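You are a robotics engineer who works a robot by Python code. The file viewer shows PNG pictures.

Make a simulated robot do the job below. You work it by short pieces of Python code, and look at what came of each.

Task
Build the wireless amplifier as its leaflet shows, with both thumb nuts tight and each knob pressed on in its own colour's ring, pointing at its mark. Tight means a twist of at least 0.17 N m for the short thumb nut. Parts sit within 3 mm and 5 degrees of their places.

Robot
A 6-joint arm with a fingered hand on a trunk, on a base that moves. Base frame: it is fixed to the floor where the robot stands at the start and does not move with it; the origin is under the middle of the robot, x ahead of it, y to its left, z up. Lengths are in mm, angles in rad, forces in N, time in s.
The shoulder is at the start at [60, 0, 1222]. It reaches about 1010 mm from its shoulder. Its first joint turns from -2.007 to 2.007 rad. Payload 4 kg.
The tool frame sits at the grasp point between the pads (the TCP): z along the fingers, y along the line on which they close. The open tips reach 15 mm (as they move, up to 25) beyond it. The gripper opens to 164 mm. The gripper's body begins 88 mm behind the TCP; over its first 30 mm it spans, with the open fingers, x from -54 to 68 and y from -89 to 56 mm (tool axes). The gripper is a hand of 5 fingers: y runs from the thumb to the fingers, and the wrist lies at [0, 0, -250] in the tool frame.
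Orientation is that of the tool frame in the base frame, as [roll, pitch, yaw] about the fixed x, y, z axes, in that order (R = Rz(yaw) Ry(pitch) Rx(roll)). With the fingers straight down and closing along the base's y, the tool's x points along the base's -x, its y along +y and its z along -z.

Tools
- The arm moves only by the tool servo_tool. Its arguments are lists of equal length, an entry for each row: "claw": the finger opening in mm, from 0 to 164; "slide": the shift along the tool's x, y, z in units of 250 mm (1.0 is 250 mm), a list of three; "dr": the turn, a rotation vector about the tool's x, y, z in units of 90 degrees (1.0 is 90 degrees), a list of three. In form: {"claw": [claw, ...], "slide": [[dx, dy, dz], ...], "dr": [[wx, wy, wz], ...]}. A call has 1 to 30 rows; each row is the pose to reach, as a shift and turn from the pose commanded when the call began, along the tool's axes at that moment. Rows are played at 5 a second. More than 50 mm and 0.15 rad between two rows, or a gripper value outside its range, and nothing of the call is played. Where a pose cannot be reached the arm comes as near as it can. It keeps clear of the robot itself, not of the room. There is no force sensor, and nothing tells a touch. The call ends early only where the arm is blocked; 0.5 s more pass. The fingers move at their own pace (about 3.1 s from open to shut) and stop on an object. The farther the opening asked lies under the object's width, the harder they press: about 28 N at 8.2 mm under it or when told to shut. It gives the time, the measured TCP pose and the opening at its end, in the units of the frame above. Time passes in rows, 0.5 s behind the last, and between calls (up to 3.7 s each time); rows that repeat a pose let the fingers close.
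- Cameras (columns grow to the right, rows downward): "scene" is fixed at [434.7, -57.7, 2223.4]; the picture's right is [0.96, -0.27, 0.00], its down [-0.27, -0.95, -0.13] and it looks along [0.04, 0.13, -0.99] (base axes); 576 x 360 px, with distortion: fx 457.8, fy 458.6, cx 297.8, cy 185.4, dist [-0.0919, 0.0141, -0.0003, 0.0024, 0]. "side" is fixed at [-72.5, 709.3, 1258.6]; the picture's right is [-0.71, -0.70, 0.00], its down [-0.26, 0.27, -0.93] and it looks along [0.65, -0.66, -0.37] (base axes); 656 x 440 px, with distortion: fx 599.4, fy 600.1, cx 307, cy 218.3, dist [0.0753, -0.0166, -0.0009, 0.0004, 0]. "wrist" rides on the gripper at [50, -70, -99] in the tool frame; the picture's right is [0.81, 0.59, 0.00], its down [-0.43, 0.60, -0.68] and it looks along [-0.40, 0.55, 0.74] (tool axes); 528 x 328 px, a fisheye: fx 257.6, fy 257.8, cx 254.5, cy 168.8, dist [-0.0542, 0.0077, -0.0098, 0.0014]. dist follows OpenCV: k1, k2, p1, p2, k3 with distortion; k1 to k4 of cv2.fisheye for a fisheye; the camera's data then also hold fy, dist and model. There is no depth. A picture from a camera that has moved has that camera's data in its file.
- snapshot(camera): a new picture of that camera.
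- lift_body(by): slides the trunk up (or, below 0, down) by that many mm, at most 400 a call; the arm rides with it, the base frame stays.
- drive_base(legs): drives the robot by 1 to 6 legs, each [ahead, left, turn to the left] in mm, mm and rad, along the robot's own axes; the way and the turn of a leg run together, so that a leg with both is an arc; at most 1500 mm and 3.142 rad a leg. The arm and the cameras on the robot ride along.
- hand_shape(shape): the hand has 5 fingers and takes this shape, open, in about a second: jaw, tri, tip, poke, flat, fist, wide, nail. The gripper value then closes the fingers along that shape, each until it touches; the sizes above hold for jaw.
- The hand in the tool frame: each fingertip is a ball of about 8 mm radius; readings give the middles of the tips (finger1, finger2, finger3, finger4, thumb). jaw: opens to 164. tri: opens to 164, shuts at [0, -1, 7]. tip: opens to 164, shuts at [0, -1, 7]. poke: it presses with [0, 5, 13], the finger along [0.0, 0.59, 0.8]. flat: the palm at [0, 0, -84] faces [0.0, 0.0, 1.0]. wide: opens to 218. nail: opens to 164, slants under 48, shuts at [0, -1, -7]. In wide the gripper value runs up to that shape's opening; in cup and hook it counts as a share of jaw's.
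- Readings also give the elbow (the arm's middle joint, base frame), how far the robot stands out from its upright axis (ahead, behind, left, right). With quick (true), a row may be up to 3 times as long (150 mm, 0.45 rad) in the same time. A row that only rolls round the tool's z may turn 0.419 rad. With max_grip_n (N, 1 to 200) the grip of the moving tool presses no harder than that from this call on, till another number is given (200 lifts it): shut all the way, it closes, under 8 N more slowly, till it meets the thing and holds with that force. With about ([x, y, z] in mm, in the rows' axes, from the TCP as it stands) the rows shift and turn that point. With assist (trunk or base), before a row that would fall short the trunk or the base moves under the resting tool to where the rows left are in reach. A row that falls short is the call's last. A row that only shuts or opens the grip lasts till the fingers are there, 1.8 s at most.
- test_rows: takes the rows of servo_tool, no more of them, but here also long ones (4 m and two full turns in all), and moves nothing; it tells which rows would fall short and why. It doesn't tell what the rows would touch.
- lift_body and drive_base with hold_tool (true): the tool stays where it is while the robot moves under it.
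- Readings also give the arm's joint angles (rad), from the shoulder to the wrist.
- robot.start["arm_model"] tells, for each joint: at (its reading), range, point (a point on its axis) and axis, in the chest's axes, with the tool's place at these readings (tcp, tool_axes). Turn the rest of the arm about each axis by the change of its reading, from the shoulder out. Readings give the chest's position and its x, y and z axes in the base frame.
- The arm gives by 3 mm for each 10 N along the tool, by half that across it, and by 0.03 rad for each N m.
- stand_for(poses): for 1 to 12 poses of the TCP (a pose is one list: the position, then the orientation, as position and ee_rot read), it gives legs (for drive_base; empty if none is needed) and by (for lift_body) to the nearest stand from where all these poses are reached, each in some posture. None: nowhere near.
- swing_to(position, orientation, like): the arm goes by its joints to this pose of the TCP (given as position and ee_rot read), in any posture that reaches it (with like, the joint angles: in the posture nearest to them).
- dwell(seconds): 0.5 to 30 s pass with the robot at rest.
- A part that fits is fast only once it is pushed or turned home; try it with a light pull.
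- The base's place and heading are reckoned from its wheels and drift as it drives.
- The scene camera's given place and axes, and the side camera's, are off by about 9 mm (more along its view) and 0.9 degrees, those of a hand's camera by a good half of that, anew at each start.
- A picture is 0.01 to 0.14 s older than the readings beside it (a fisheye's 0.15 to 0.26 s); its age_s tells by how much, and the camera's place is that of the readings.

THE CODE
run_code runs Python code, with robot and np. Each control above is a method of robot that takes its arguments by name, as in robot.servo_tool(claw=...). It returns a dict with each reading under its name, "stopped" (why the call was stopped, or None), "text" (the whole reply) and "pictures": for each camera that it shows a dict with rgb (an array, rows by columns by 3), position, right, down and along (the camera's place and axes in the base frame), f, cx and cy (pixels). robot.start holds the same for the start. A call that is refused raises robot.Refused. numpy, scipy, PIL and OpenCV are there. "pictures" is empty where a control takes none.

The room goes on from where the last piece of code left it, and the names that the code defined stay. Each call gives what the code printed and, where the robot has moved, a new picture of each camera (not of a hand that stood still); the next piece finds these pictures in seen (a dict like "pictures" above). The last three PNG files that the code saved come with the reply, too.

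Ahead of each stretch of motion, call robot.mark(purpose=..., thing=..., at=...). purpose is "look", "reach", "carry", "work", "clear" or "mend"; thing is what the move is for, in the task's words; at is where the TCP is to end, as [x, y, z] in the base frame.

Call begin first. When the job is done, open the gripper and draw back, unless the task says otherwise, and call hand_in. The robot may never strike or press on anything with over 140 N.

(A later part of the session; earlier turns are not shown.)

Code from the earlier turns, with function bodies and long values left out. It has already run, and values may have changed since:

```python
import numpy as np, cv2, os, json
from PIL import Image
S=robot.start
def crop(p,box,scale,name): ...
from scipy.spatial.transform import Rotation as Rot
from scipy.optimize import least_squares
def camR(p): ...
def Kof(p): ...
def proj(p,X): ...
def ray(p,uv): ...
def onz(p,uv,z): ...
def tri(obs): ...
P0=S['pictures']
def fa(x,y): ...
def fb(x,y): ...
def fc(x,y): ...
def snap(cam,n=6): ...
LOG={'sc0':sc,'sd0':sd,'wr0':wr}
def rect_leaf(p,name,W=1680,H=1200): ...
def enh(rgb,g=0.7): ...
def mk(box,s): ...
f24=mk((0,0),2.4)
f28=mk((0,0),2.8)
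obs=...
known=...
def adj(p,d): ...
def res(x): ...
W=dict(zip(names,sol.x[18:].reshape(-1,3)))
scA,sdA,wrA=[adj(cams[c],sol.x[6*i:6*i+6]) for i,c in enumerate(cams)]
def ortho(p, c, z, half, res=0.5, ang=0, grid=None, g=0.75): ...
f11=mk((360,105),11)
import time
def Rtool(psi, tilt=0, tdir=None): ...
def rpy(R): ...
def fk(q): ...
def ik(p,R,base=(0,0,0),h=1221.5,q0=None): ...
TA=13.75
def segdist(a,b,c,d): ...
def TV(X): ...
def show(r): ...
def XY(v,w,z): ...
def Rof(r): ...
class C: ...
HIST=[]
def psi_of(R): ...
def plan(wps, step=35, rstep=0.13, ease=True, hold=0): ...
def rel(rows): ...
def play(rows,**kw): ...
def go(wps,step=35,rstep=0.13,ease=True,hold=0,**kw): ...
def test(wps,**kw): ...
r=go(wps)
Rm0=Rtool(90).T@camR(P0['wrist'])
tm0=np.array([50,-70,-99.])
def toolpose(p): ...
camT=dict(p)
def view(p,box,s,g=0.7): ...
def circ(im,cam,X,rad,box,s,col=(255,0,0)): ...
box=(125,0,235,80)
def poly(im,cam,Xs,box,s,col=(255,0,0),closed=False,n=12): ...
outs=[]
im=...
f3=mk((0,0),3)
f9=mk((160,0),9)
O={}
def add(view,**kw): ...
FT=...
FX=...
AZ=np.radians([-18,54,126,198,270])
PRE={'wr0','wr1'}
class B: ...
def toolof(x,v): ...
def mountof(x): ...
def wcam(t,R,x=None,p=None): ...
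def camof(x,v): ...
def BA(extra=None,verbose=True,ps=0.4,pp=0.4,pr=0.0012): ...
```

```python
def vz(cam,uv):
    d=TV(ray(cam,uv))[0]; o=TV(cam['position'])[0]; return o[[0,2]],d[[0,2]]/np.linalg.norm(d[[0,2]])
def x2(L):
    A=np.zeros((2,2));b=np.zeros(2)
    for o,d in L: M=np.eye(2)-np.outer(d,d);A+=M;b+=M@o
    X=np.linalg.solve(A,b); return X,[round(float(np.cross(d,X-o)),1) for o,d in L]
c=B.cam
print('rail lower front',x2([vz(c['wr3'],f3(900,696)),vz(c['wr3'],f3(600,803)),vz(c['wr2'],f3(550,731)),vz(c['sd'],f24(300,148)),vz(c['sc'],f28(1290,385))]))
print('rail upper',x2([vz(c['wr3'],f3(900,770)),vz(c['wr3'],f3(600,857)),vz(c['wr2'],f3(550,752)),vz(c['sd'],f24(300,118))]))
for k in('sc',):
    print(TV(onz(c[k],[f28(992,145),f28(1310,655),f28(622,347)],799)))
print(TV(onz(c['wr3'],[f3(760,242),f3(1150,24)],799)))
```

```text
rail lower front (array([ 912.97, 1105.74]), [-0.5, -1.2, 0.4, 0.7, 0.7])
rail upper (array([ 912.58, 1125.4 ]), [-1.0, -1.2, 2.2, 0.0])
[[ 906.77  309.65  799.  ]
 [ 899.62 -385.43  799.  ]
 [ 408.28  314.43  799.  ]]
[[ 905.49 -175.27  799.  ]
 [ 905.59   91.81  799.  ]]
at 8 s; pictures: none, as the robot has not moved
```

```python
robot.mark(purpose='reach',thing='circuit board',at=list(XY(812,-124,1120)))
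r=go([(XY(812,-124,1120),Rtool(TA-10),None)],rstep=.1)
r=robot.hand_shape(shape='tri'); C.w=164.; print(r['text'])
LOG['wr4']=snap('wrist',4); LOG['sd4']=snap('side',4)
crop(enh(LOG['sd4']['rgb']),(80,0,290,110),7,'a.png')
```

```text
t 9.8 cmd [ 812. -124. 1120.] psi 3.7 | err [-2.91  0.76 -1.  ] rot [-0.16  0.06  0.1 ] w 40.9 q [-0.127, 0.695, 0.0, 1.62, -0.005, 0.826, 0.059] chest z 1368.4
t: 10.7
position: [815.6, 72.7, 1119.2]
ee_rot: [-3.141, 0.003, 1.638]
width: 156.1
shape: tri
fingertips: [[109.9, -35.4, -7.4], [52.7, 71.2, 7.0], [-52.0, 71.0, 7.0], [-110.2, -35.9, -8.2], [0.0, -88.6, 7.4]]
joint angles: [-0.127, 0.695, 0.0, 1.62, -0.005, 0.827, 0.061]
elbow: [491.8, 32.8, 1614.0]
trunk travel left (down, up): [-898.0, 92.0]
robot x, y, heading: [177.3, -3.3, -0.007]
stands out: [725.0, 327.0, 308.0, 308.0]
chest position: [179.2, 0.9, 1368.4]
chest axes: [[1.0, -0.0026, -0.0019], [0.0026, 1.0, -0.0011], [0.0019, 0.0011, 1.0]]
at 11 s; pictures: scene, wrist, side, a.png
```

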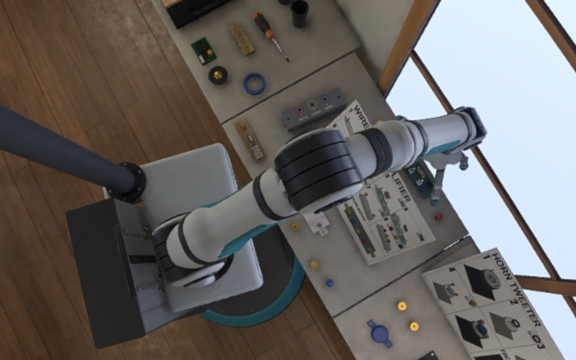

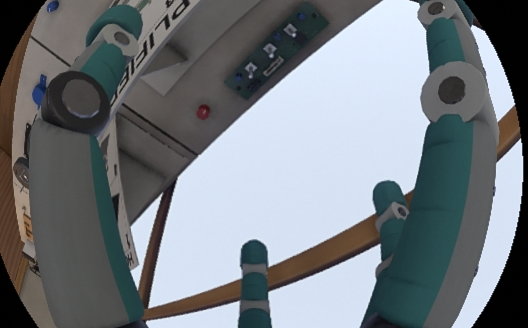

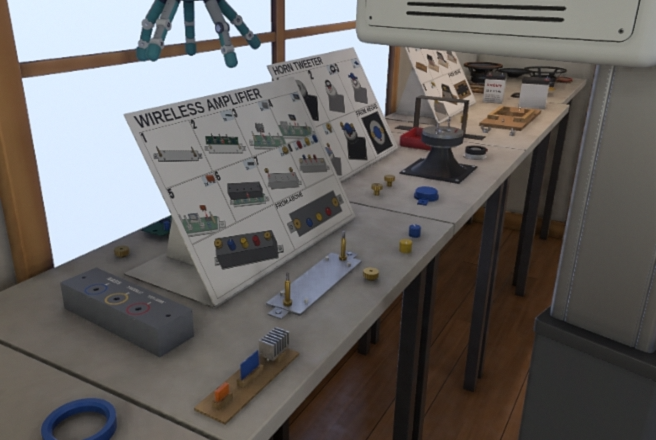

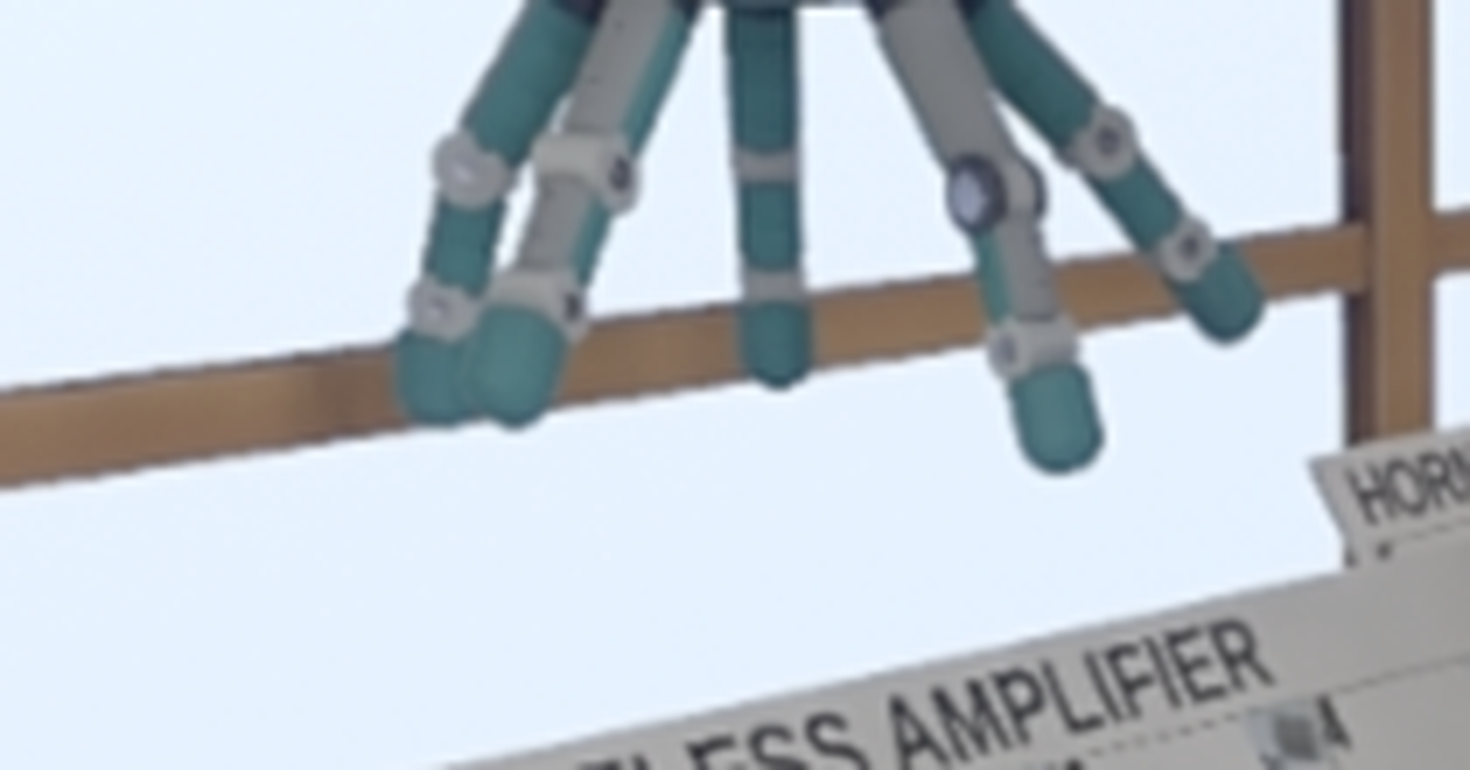

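```python
def sync(alpha=0.6,rot=False):
    p=robot.snapshot(camera='wrist')['pictures']['wrist']; t,R=toolpose(p)
    m=(t+np.array(C.last['position']))/2
    print('sync cam',TV(t-C.p)[0],'ee',TV(np.array(C.last['position'])-C.p)[0],'rot cam',TV(Rot.from_matrix(R@C.R.T).as_rotvec())[0]*57.3)
    C.p=C.p+alpha*(m-C.p)
    if rot: C.R=Rot.from_rotvec(alpha*Rot.from_matrix(R@C.R.T).as_rotvec()).as_matrix()@C.R
C.last=r; sync(0.9)
Rb=Rtool(TA-10)
rows=[(XY(v,-124.5,z),Rb,34.) for v,z in[(810,1118),(811,1116),(813,1113),(816,1109),(820,1104),(825,1096),(830,1084),(835,1066),(839,1044),(842,1020),(844,996),(846,972),(847,950),(846,930),(845,915),(844,905)]]
robot.mark(purpose='reach',thing='circuit board',at=list(rows[-1][0]))
r=play(rows); print(r['fingertips'])
LOG['wr5']=snap('wrist',6); sync(0)
crop(enh(LOG['wr5']['rgb']),(0,0,528,328),3,'a.png')
```

```text
sync cam [-1.67  0.29 -2.08] ee [-2.49  0.76 -0.8 ] rot cam [-0.29  0.18  0.09]
t 14.4 cmd [ 844.  -124.5  905. ] psi 3.7 | err [-0.15  0.27 -0.5 ] rot [-0.16  0.06  0.1 ] w 33.4 q [-0.134, 1.204, 0.0, 1.302, -0.005, 0.634, 0.068] chest z 1369.9
[[113.2, -37.3, -10.7], [13.8, 19.6, 6.7], [-14.4, 19.8, 6.3], [-113.3, -37.2, -11.1], [0.6, -24.8, 7.4]]
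sync cam [0.88 1.75 0.9 ] ee [-0.15  0.27 -0.5 ] rot cam [-0.3   0.11  0.11]
at 14 s; pictures: scene, wrist, side, a.png
```

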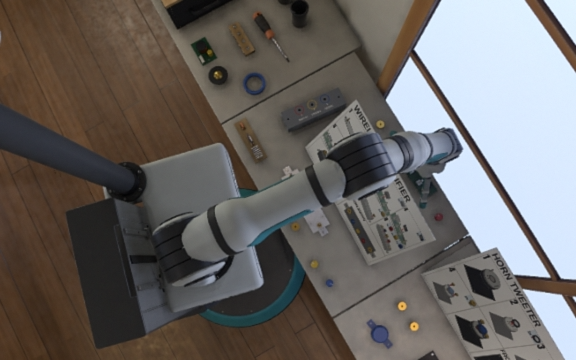

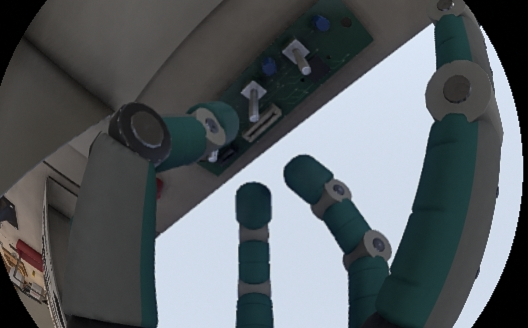

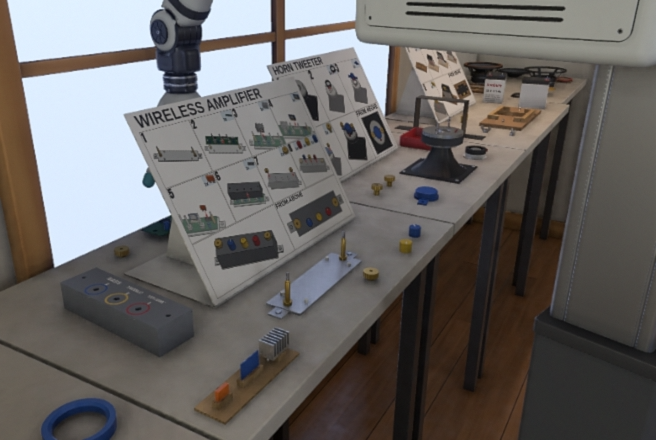

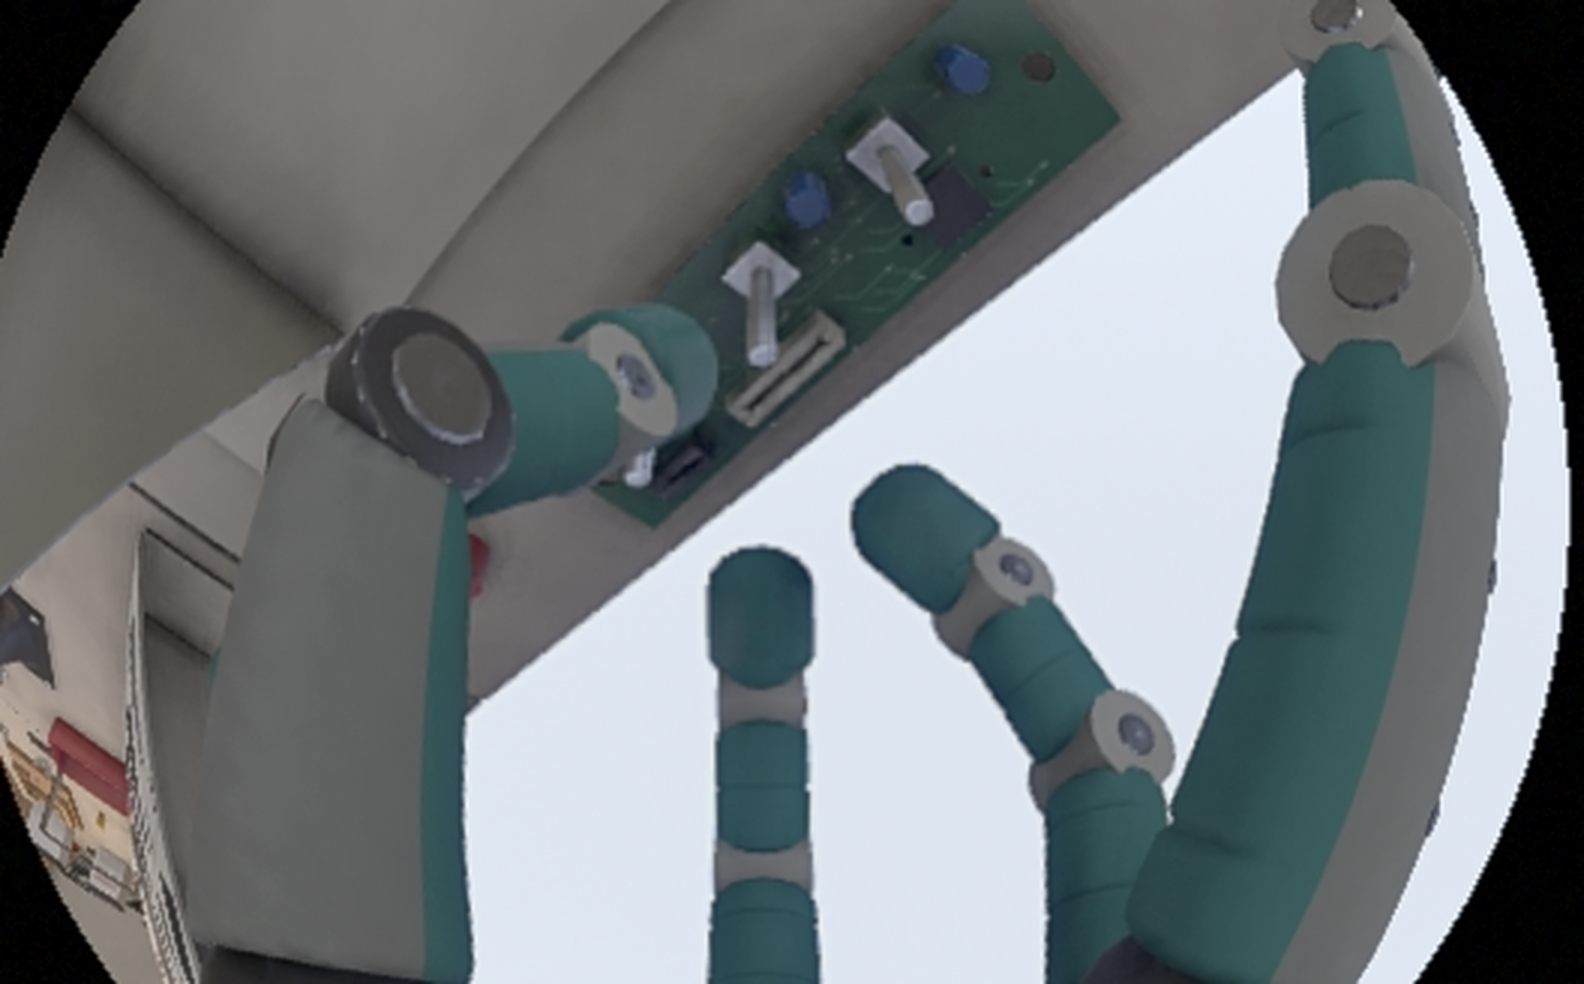

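```python
def gview(p,box,s,g=0.65,step=10,name=None):
    im=view(p,box,s,g)
    for x in range(int(np.ceil(box[0]/step))*step,box[2],step):
        X=int((x-box[0]+.5)*s); cv2.line(im,(X,0),(X,8),(255,255,0),1); cv2.putText(im,str(x),(X+2,20),0,.4,(255,255,0),1)
    for y in range(int(np.ceil(box[1]/step))*step,box[3],step):
        Y=int((y-box[1]+.5)*s); cv2.line(im,(0,Y),(8,Y),(255,255,0),1); cv2.putText(im,str(y),(10,Y+4),0,.4,(255,255,0),1)
    if name: Image.fromarray(im).save(name)
    return im
gview(LOG['wr5'],(255,0,385,100),11,name='a.png'); gview(LOG['wr5'],(185,70,305,185),11,name='b.png'); gview(LOG['wr4'],(190,0,340,125),10,name='c.png');
```

```text
at 14 s; pictures: a.png, b.png, c.png
```

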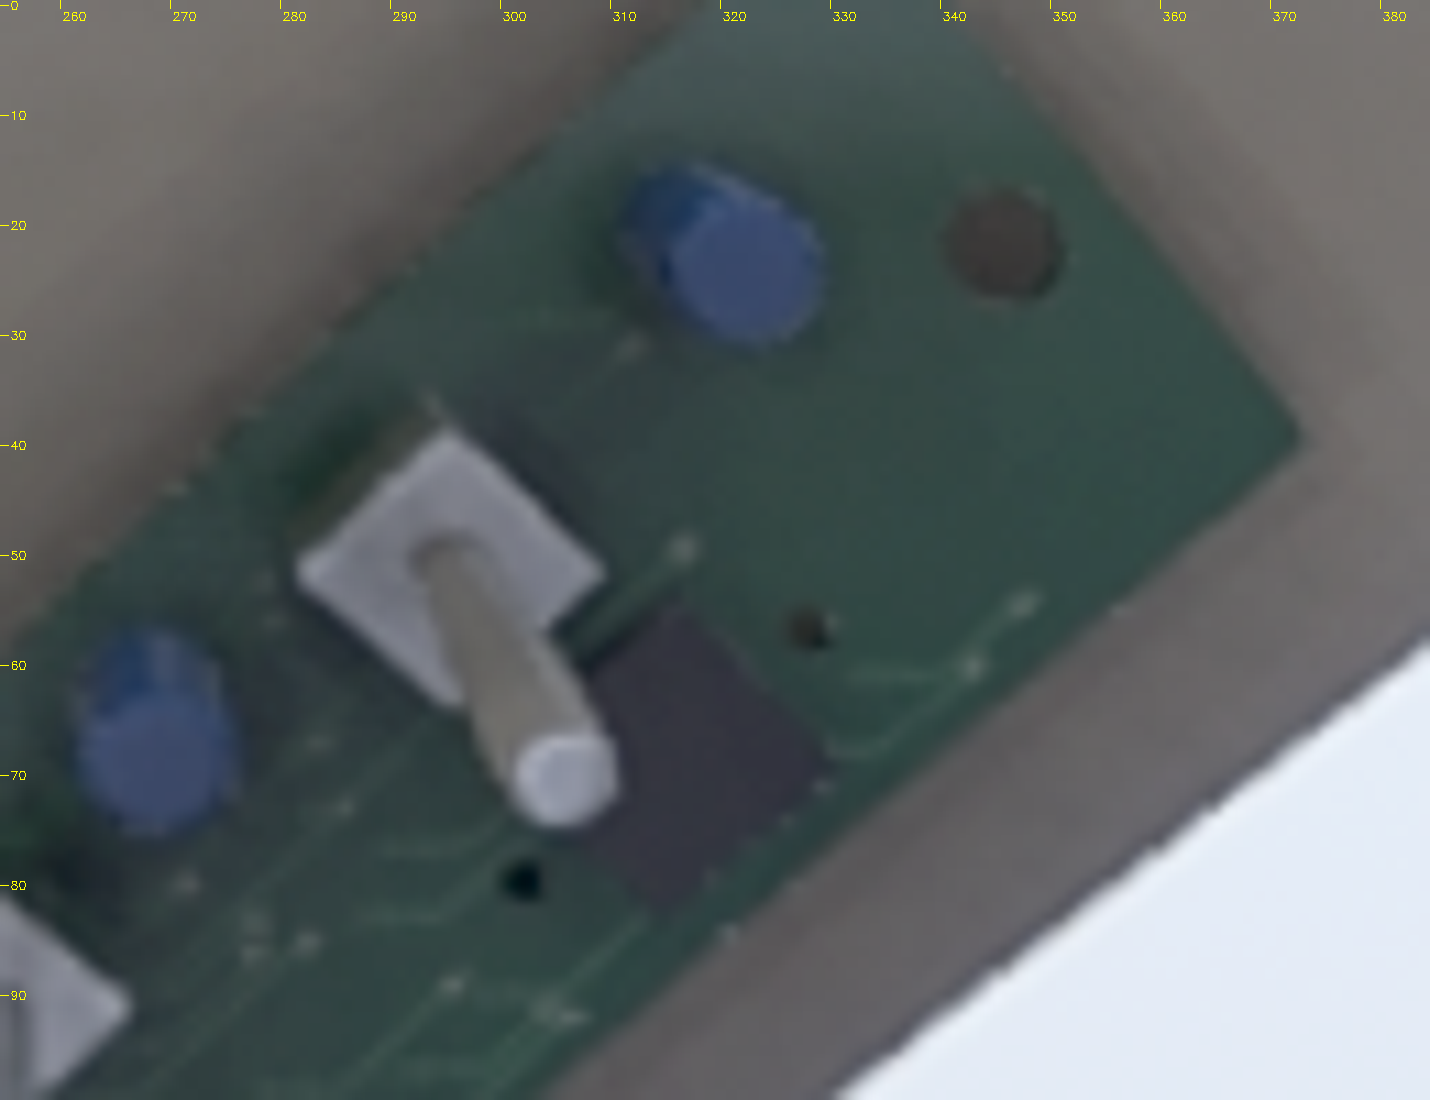

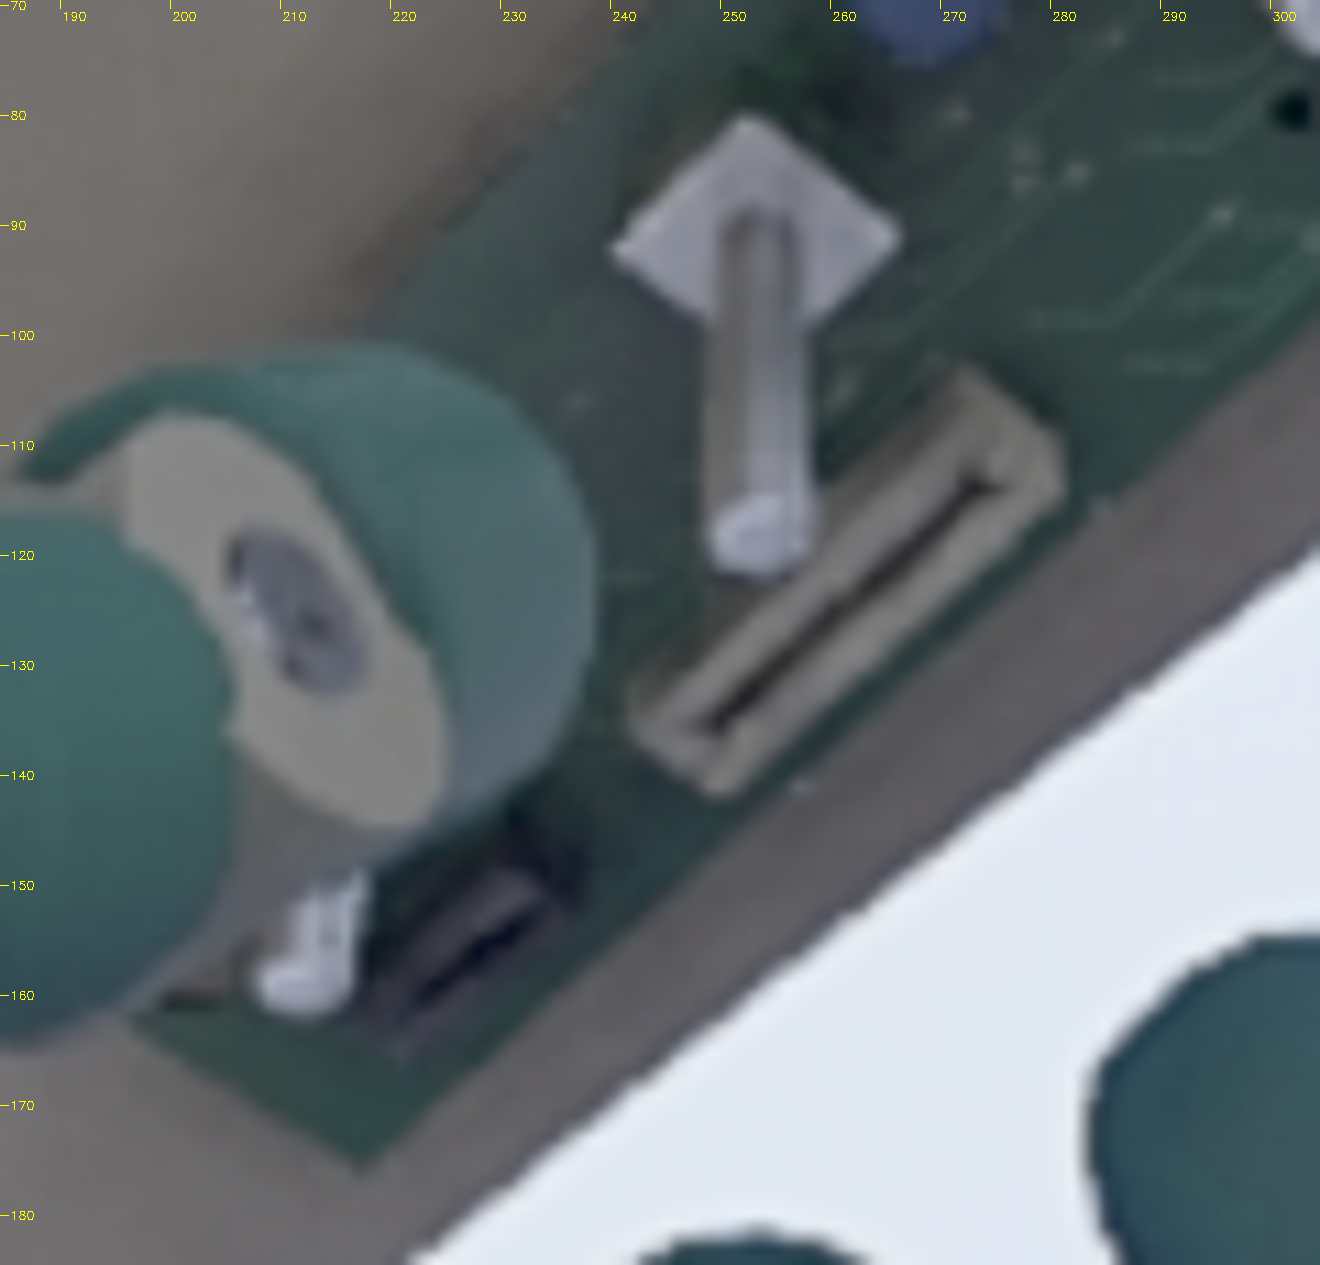

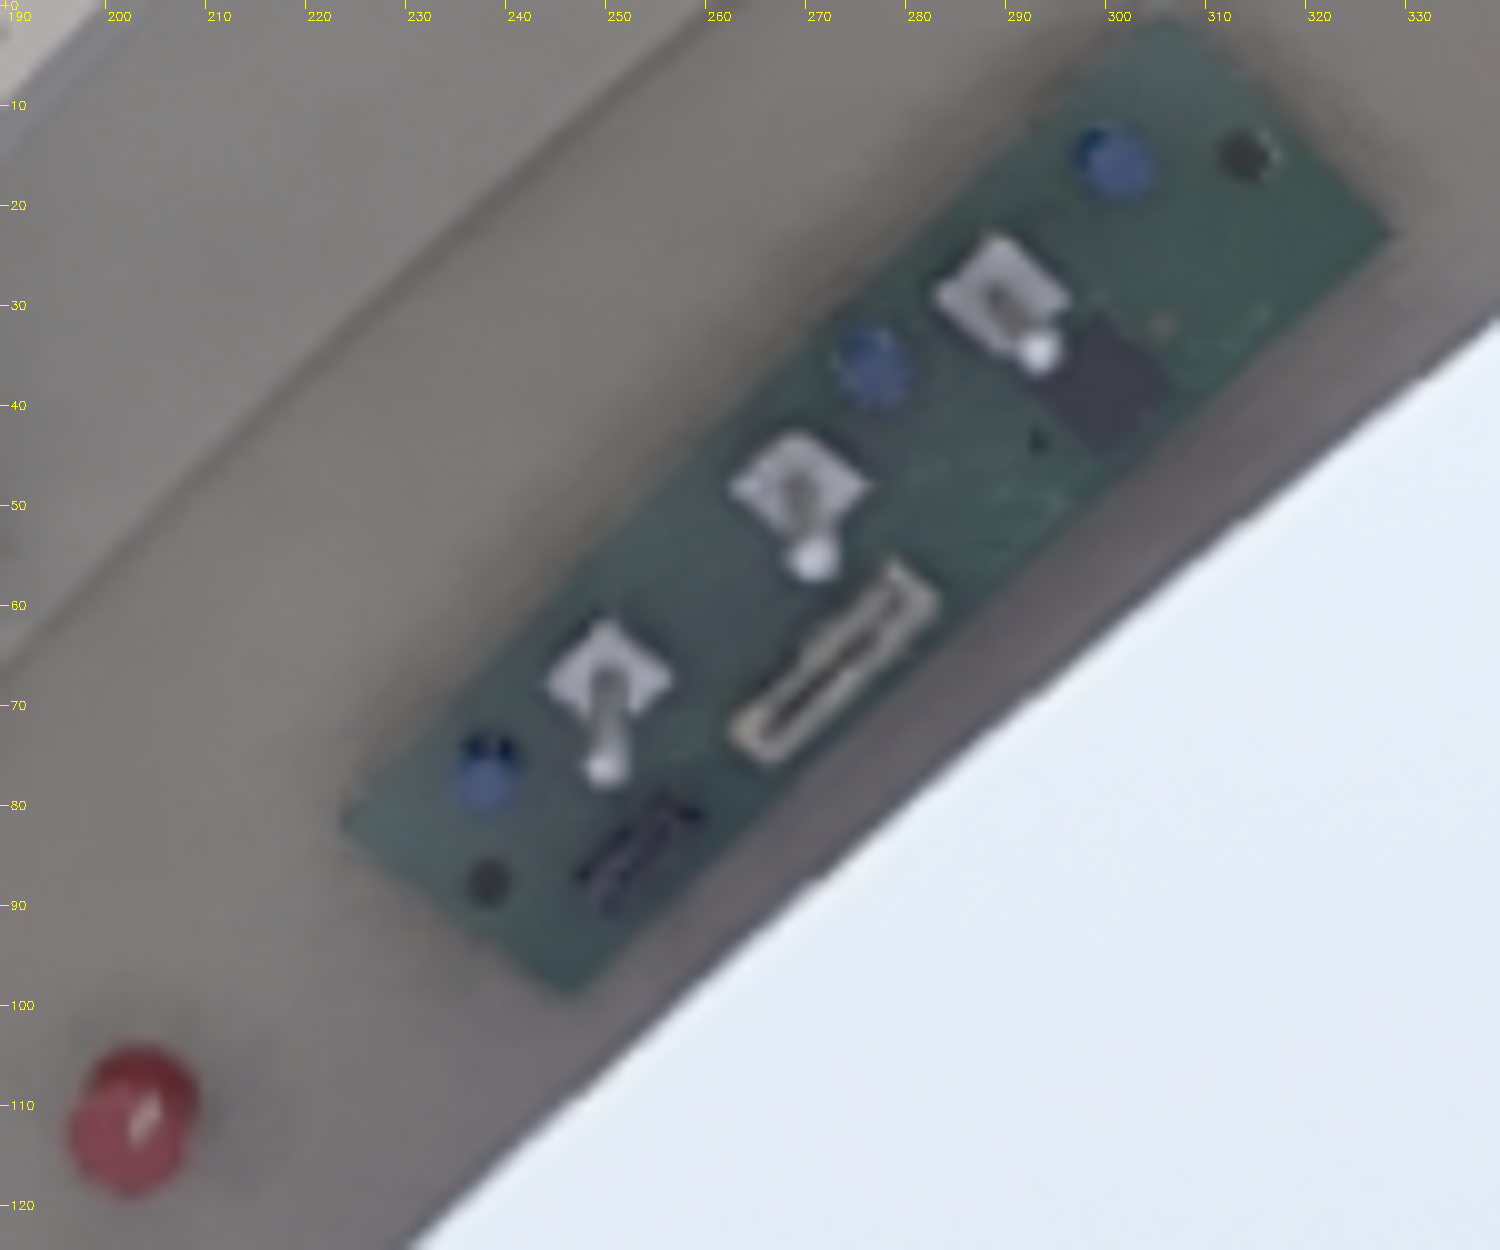

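```python
TP={}   # prior tool pose per wrist view
def regview(v,r=None,cmd=True):
    t,R=toolpose(LOG[v]); ts=[t]; Rs=[R]
    if r is not None: ts.append(np.array(r['position'])); Rs.append(Rof(r))
    if cmd is True: ts.append(C.p.copy())
    elif cmd is not None and cmd is not False: ts.append(np.array(cmd))
    TP[v]=(np.mean(ts,0),Rot.from_matrix(np.array(Rs)).mean().as_matrix())
regview('wr0',S,None); regview('wr2',dict(position=[576.5,-249.7,1304.9],ee_rot=[3.141,-0.002,3.138]),None)
regview('wr3',HIST[0][3],HIST[0][0]+XY(-2.2,.6,-1.3)); regview('wr4',dict(position=[815.6,72.7,1119.2],ee_rot=[-3.141,0.003,1.638]),HIST[1][0]+XY(-2.2,.6,-1.3)); regview('wr5',C.last)
def toolof(x,v):
    t,R=TP[v]; d=x[v]
    t=t+d[:3]; R=Rot.from_rotvec(d[3:]).as_matrix()@R
    if v in PRE:
        Q=Rot.from_euler('z',x['drive'][2]).as_matrix(); t=Q@t+np.r_[x['drive'][:2],0]; R=Q@R
    return t,R
RT=Rot.from_euler('z',np.radians(TA)).as_matrix()
# parameters: name -> (prior, sigma)
PAR={}
def par(**kw):
    for k,v in kw.items(): PAR[k]=v
par(bL=(97,3),bW=(26,3),hs=(87.5,2),pv=(-12,3),ps=(44,2),pv2=(6.5,2),pw2=(7,2),ph=(9,4),sh=(48,8),ch=(12,4),c1v=(-13,5),c1w=(69,5),c2v=(-16,5),c2w=(22,5),c3v=(-13,5),c3w=(-69,5),
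    hv=(13,4),hw=(44,4),hp=(13,3),kv=(16,4),kw=(-13,5),kL=(20,4),kW=(5,2),kh=(7,3),fv=(15,4),fw=(-64,5),fL=(12,3),fW=(4,2),fh=(9,3))
def m_board(q):
    d=dict(FL=(-q['bW'],q['bL'],0),FR=(-q['bW'],-q['bL'],0),BL=(q['bW'],q['bL'],0),BR=(q['bW'],-q['bL'],0),holeL=(0,q['hs'],0),holeR=(0,-q['hs'],0),pinL=(q['hv'],q['hw']+q['hp'],0),pinR=(q['hv'],q['hw']-q['hp'],0))
    for i,w in((1,q['ps']),(2,0),(3,-q['ps'])):
        d[f'sh{i}']=(q['pv'],w,q['sh']); d[f'c{i}']=(q[f'c{i}v'],q[f'c{i}w'],q['ch'])
        for n,a,b in(('FL',-1,1),('FR',-1,-1),('BL',1,1),('BR',1,-1)): d[f'p{i}{n}']=(q['pv']+a*q['pv2'],w+b*q['pw2'],q['ph'])
    for n,a,b in(('FL',-1,1),('FR',-1,-1),('BL',1,1),('BR',1,-1)):
        d['k'+n]=(q['kv']+a*q['kW'],q['kw']+b*q['kL'],q['kh']); d['f'+n]=(q['fv']+a*q['fW'],q['fw']+b*q['fL'],q['fh'])
    return d
MODELS={'board':m_board}
POSES={}  # name -> dict(model, prior(6: v,w,z,rx,ry,rz deg), sigma(6), hand=None)
MO=[]     # (view,pose,point,uv,sigma)
def addm(view,pose,sig=0.35,**kw):
    global MO
    MO=[m for m in MO if not(m[0]==view and m[1]==pose and m[2] in kw)]
    for k,uv in kw.items(): MO.append((view,pose,k,np.array(uv,float),sig))
def poseTR(x,name,view=None):
    e=x['@'+name]; d=POSES[name]
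    if d.get('hand') is not None:
        t,R=toolof(x,view); R0=d['hand']   # axes of table frame when grasped, in tool frame
        return t+R@R0@e[:3], R@R0@Rot.from_euler('xyz',e[3:],degrees=True).as_matrix()
    return RT@e[:3],RT@Rot.from_euler('xyz',e[3:],degrees=True).as_matrix()
def basecam(v): return 'sc' if v.startswith('sc') else 'sd' if v.startswith('sd') else v
EXTRA=[]; PAIR={}  # fixed-camera view -> wrist view of the same moment
def qof(x): return {k:x['#'+k][0] for k in PAR}
def BA(verbose=True,ps=0.4,pp=0.5,pr=0.0012,only=None):
    views=sorted({v for o in O.values() for v in o}|{'sc','sd'}|{basecam(m[0]) for m in MO}|set(PAIR.values()))
    x0={'mount':np.zeros(6),'drive':np.zeros(3),'ft':np.array([90,7,28,7.])}
    for v in views: x0[v]=np.zeros(6)
    for k,(a,b) in PAR.items(): x0['#'+k]=np.array([float(a)])
    for k,d in POSES.items(): x0['@'+k]=np.array(d['prior'],float)
    for k in x0:
        if k in B.x: x0[k]=B.x[k].copy()
    cs={v:camof(x0,v) for v in views}
    names=[k for k,o in O.items() if len(o)>=2]
    for k in names: x0['P'+k]=B.x['P'+k] if 'P'+k in B.x else tri([(cs[v],uv) for v,uv in O[k].items()])[0]
    keys=list(x0) if only is None else [k for k in x0 if k in only]
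    sz=np.cumsum([0]+[len(x0[k]) for k in keys])
    def unp(z):
        x=dict(x0); x.update({k:z[sz[i]:sz[i+1]] for i,k in enumerate(keys)}); return x
    byv={v:[k for k in names if v in O[k]] for v in views}
    grp={}
    for m in MO: grp.setdefault((m[0],m[1]),[]).append(m)
    def res(z,rep=False):
        x=unp(z); r=[]; cs={v:camof(x,v) for v in views}; q=qof(x); mods={k:f(q) for k,f in MODELS.items()}
        for v in views:
            if byv[v]:
                e=proj(cs[v],[x['P'+k] for k in byv[v]])-np.array([O[k][v] for k in byv[v]]); r+=list(e.ravel()/ps)
            if v in('sc','sd'): r+=list(x[v][:3]/8)+list(x[v][3:]/.011)
            else: r+=list(x[v][:3]/pp)+list(x[v][3:]/pr)
        for (v,pn),ms in grp.items():
            t,R=poseTR(x,pn,PAIR.get(v,v)); M=mods[POSES[pn]['model']]
            e=proj(cs[basecam(v)],np.array([M[m[2]] for m in ms],float)@R.T+t)-np.array([m[3] for m in ms]); r+=list((e/np.array([m[4] for m in ms])[:,None]).ravel())
            if rep and (rep is True or v in rep): print(v,pn,'rms %.2f'%np.sqrt((e**2).mean()),{m[2]:a.round(1).tolist() for m,a in zip(ms,e) if np.abs(a).max()>.7},'d',x[basecam(v)][:3],x[basecam(v)][3:]*57.3)
        ct=wcam(np.zeros(3),np.eye(3),x)
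        ring=lambda a,b:np.c_[a*np.cos(AZ),a*np.sin(AZ),np.full(5,b)]
        for v,(a,b) in(('wr0',x['ft'][:2]),('wr3',x['ft'][2:])):
            e=proj(ct,ring(a,b)[list(FT[v])])-np.array(list(FT[v].values())); r+=list(e.ravel()/2)
        for c,v,d in FX:
            t,R=toolof(x,v); e=proj(cs[c],t+ring(*x['ft'][:2])[list(d)]@R.T)-np.array(list(d.values())); r+=list(e.ravel()/.8)
        r+=list(x['mount'][:3]/5)+list(x['mount'][3:]/.007)+list(x['drive']/[4,4,.008])+list((x['ft']-[90,7,28,7])/[2,1,2,2])
        r+=[(x['#'+k][0]-a)/b for k,(a,b) in PAR.items()]
        for k,d in POSES.items(): r+=list((x['@'+k]-d['prior'])/np.array(d['sig']))
        for f in EXTRA: r+=list(f(x,cs,q))
        return np.array(r)
    s=least_squares(res,np.concatenate([x0[k] for k in keys]),loss='soft_l1',x_scale='jac',max_nfev=25,ftol=1e-5)
    B.x=unp(s.x); B.P={k:B.x['P'+k] for k in names}; B.cam={v:camof(B.x,v) for v in views}; B.q=qof(B.x)
    sd_=np.sqrt(np.diag(np.linalg.pinv(s.jac.T@s.jac))); B.sg={k:sd_[sz[i]:sz[i+1]] for i,k in enumerate(keys)}
    if verbose:
        res(s.x,verbose)
        if 'mount' in B.sg: print('mount',B.x['mount'][:3],B.x['mount'][3:]*57.3,'+-',B.sg['mount'][:3],B.sg['mount'][3:]*57.3)
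        for k in POSES:
            if '@'+k in B.sg: print(k,B.x['@'+k],'+-',B.sg['@'+k])
def pq(*ks): print({k:(round(float(B.q[k]),2),round(float(B.sg['#'+k][0]),2) if '#'+k in B.sg else None) for k in ks})
def wpt(pose,name,view=None):
    t,R=poseTR(B.x,pose,view); X=MODELS[POSES[pose]['model']](B.q)[name] if isinstance(name,str) else name
    return t+R@np.array(X,float)
for k in('bFR','bBR','bBL','holeL','holeR','sh1','sh2','sh3'): O.pop(k,None)
POSES['b0']=dict(model='board',prior=[857,-124,806,0,0,2],sig=[20,20,20,.3,.3,10])
addm('wr3','b0',FR=f9(403,620),BR=f9(590,808),BL=f9(1448,212),holeL=f9(1324,128),holeR=f9(527,688),sh3=f9(646,585),sh2=f9(868,422),sh1=f9(1104,262),c1=f9(1208,120),c2=f9(953,274),c3=f9(538,593),pinL=f9(1226,270),pinR=f9(1097,355),p2FL=f9(876,311),p2FR=f9(807,362),p2BL=f9(931,368),p3FL=f9(671,461),p3FR=f9(603,512),p3BL=f9(724,515),p1FL=f9(1089,163),p1FR=f9(1016,211),p1BL=f9(1143,226),kFL=f9(946,454),kBL=f9(977,488),kBR=f9(797,614),kFR=f9(768,583))
addm('sc','b0',sig=.4,BR=f11(852,942),FR=f11(712,1040),BL=f11(472,388),holeL=f11(415,452),sh1=f11(508,567),sh2=f11(596,698),sh3=f11(686,828))
g=mk((255,0),11); addm('wr5','b0',BL=g(1308,437),holeL=g(1004,246),c1=g(748,270),c2=g(156,762),p1FL=g(447,426),p1FR=g(293,573),p1BL=g(609,572),sh1=g(565,778),pinL=g(810,629),pinR=g(523,880))
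g=mk((185,70),11); addm('wr5','b0',p2FL=g(749,112),p2FR=g(606,250),p2BL=g(906,236),sh2=g(760,533),sh3=g(303,986),BR=g(362,1177),kBL=g(1070,482),kBR=g(722,802),kFR=g(632,735),kFL=g(978,405))
addm('wr5','b0',sig=.8,fBL=g(576,905),fBR=g(405,1060),fFL=g(516,866),fFR=g(355,1015))
g=mk((190,0),10); addm('wr4','b0',FL=g(1165,12),BL=g(1399,232),BR=g(570,1000),FR=g(338,822),holeL=g(1246,157),holeR=g(489,883),c1=g(1120,168),c2=g(877,377),c3=g(486,785),sh1=g(1039,352),sh2=g(813,558),sh3=g(605,767),p1FL=g(999,230),p1FR=g(932,295),p1BL=g(1074,299),p2FL=g(797,428),p2FR=g(728,488),p2BL=g(872,486),p3FL=g(609,618),p3FR=g(543,683),p3BL=g(676,680),pinL=g(1162,324),pinR=g(1038,440),kFL=g(896,562),kBL=g(942,602),kBR=g(770,768),kFR=g(727,735))
add('wr4',kR=g(127,1138))
t0=time.time(); BA(); print(time.time()-t0); pq(*PAR)
print('shaft',TV(wpt('b0','sh2')),'tool',TV(toolof(B.x,'wr5')[0]))
for k in('tabFR','foot','leafBL','leafBR','hornBL','postLbase','postRbase','postLtop','postRtop','kR'): print(k,TV(B.P[k]))
```

```text
wr3 b0 rms 0.27 {'BL': [-0.2, 0.7]} d [-0.13  0.47 -0.16] [-0.02  0.02  0.01]
sc b0 rms 0.21 {} d [-0.94 -9.14  1.91] [ 0.87 -0.37 -0.92]
wr5 b0 rms 0.22 {} d [-0.09 -0.04  0.16] [ 0.02 -0.    0.  ]
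wr4 b0 rms 0.28 {'FR': [0.1, 0.9], 'kFL': [0.2, 0.7]} d [ 0.28 -0.17  0.07] [-0.03 -0.04  0.03]
mount [-1.7   4.25  9.23] [-0.   0.5  0.3] +- [0.66 0.85 1.35] [0.11 0.11 0.17]
b0 [ 856.86 -123.9   809.24    0.16    0.11    2.22] +- [0.85 0.82 1.84 0.2  0.25 0.19]
6.353929758071899
{'bL': (97.18, 0.44), 'bW': (25.56, 0.24), 'hs': (88.53, 0.4), 'pv': (-11.72, 0.33), 'ps': (44.3, 0.22), 'pv2': (7.29, 0.12), 'pw2': (7.28, 0.11), 'ph': (9.86, 0.94), 'sh': (48.59, 0.99), 'ch': (12.09, 2.32), 'c1v': (-14.24, 0.71), 'c1w': (72.59, 0.42), 'c2v': (-16.68, 0.67), 'c2w': (21.8, 0.51), 'c3v': (-15.05, 0.68), 'c3w': (-70.55, 0.92), 'hv': (11.99, 0.25), 'hw': (44.5, 0.28), 'hp': (14.07, 0.2), 'kv': (14.42, 0.54), 'kw': (-19.93, 0.46), 'kL': (19.62, 0.19), 'kW': (4.63, 0.16), 'kh': (6.43, 1.3), 'fv': (13.08, 1.3), 'fw': (-64.76, 2.02), 'fL': (11.03, 0.5), 'fW': (3.04, 0.41), 'fh': (8.66, 2.69)}
shaft [[ 845.24 -124.48  857.85]] tool [[ 844.14 -123.85  905.3 ]]
tabFR [[ 404.33 -386.01  795.83]]
foot [[ 768.19 -315.71  800.09]]
leafBL [[598.96 112.47 800.87]]
leafBR [[ 578.15 -307.25  801.37]]
hornBL [[ 705.82 -411.69  801.55]]
postLbase [[511.94  52.05 803.1 ]]
postRbase [[ 511.03 -123.35  803.33]]
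postLtop [[511.93  50.88 851.42]]
postRtop [[ 510.98 -123.46  852.99]]
kR [[ 845.14 -292.37  811.75]]
at 14 s; pictures: none, as the robot has not moved
```

```python
for d in(-25,-15,-10,0,10,20):
    cam=wcam(XY(845.2,-124.5,845),Rtool(TA+d))
    print(d,[proj(cam,wpt('b0',k))[0].round() for k in('holeL','holeR','BR','BL')])
```

```text
-25 [array([354.,   7.]), array([218., 216.]), array([242., 229.]), array([398.,  24.])]
-15 [array([373.,  29.]), array([199., 211.]), array([221., 227.]), array([409.,  51.])]
-10 [array([381.,  40.]), array([190., 207.]), array([211., 225.]), array([413.,  65.])]
0 [array([391.,  63.]), array([173., 199.]), array([190., 219.]), array([415.,  91.])]
10 [array([395.,  87.]), array([157., 188.]), array([171., 211.]), array([412., 115.])]
20 [array([395., 109.]), array([143., 176.]), array([153., 200.]), array([405., 138.])]
at 14 s; pictures: none, as the robot has not moved
```

```python
tg=XY(845.1,-125,845)
robot.mark(purpose='reach',thing='circuit board',at=list(tg))
rows=plan([(tg,None,22)],step=16)
rows+=[(tg,Rb,0.)]*2
r=play(rows,max_grip_n=20); print(r['fingertips'])
LOG['wr6']=snap('wrist',6); regview('wr6',r)
crop(enh(LOG['wr6']['rgb']),(0,0,528,328),3,'a.png')
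```

```text
t 17.5 cmd [ 845.1 -125.   845. ] psi 3.7 | err [-0.21  1.65  0.1 ] rot [-0.16  0.06  0.1 ] w 0.3 q [-0.133, 1.353, 0.0, 1.187, -0.005, 0.602, 0.068] chest z 1369.8
[[105.3, -34.1, -4.0], [5.1, 7.5, 6.6], [-4.3, 5.4, 7.3], [-104.8, -35.1, -3.0], [0.7, -6.7, 5.2]]
at 17 s; pictures: scene, wrist, side, a.png
```

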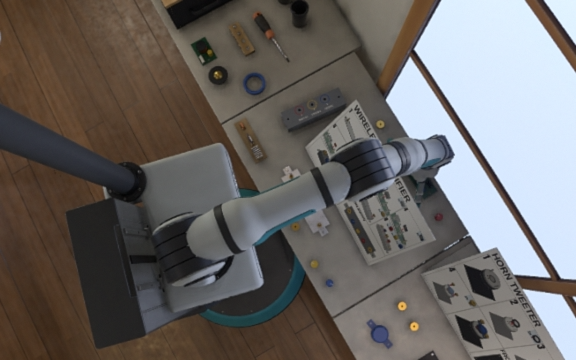

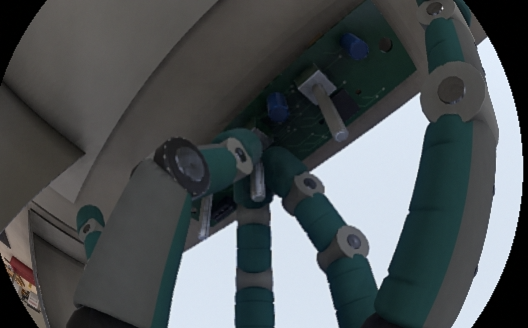

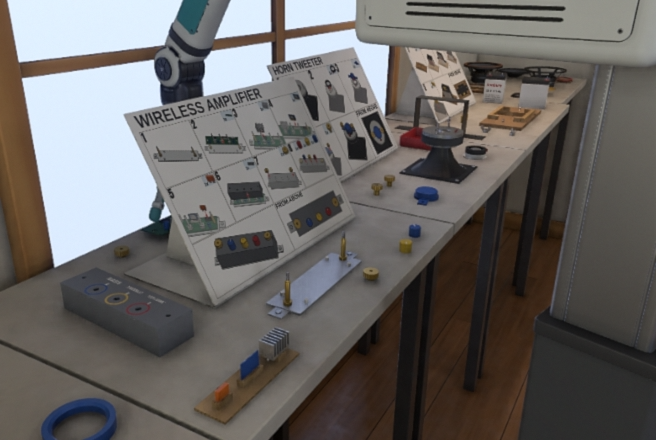

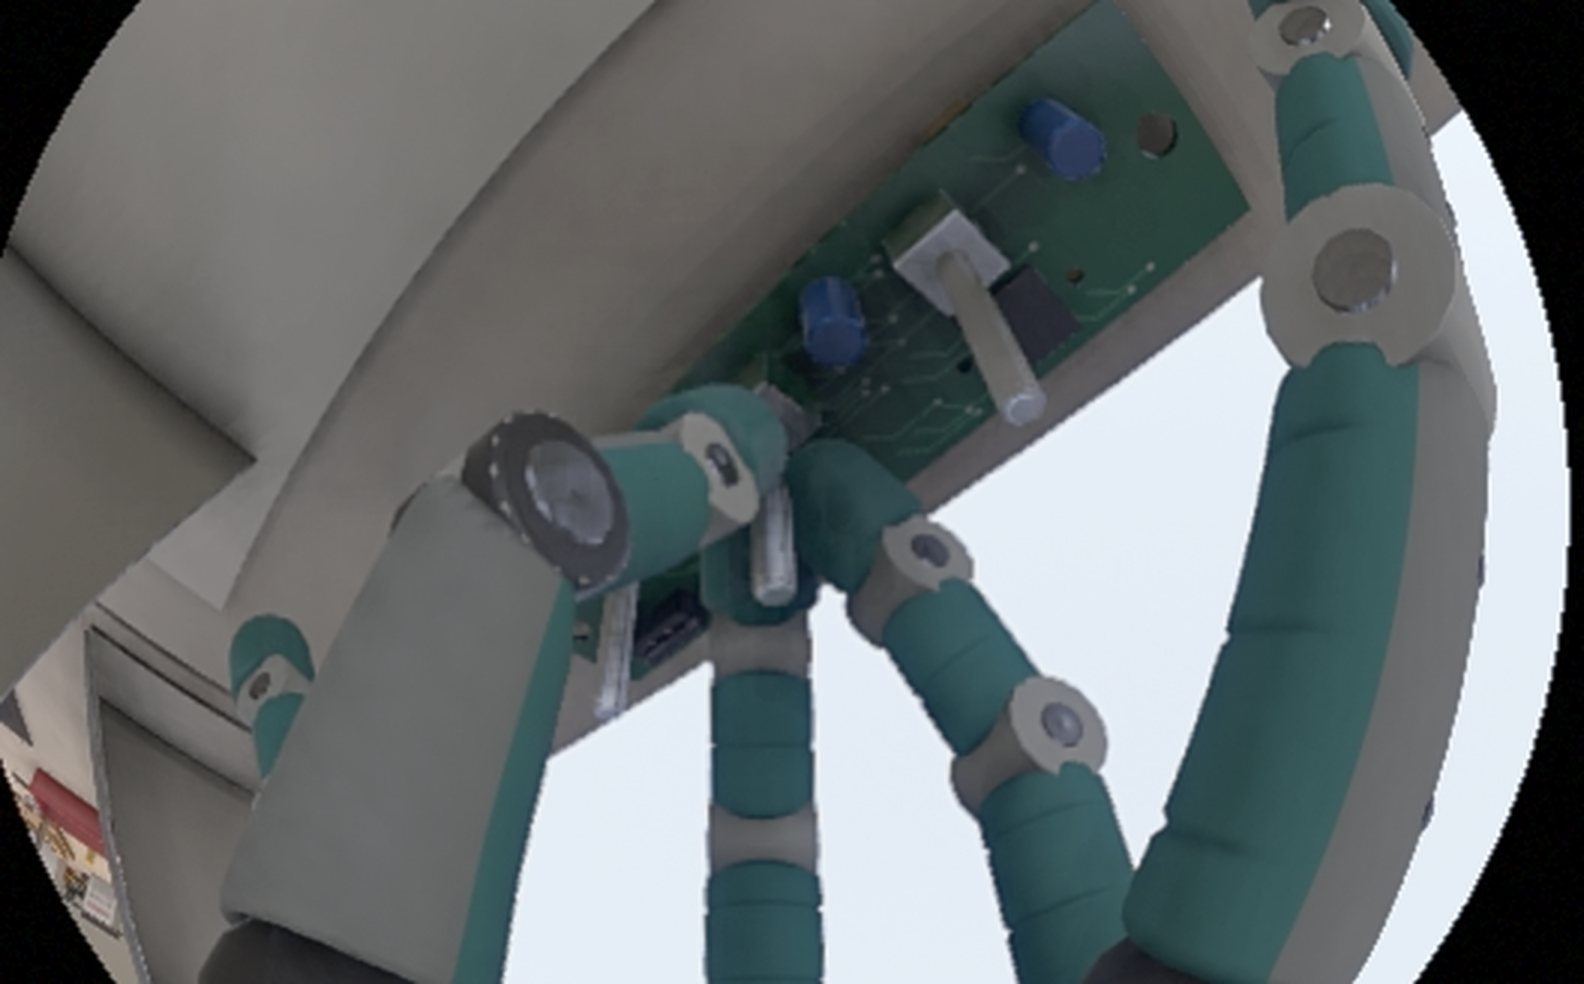

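```python
gview(LOG['wr6'],(255,0,425,150),8,.55,name='a.png'); gview(LOG['wr6'],(180,110,310,250),9,.5,name='b.png');
```

```text
at 17 s; pictures: a.png, b.png
```

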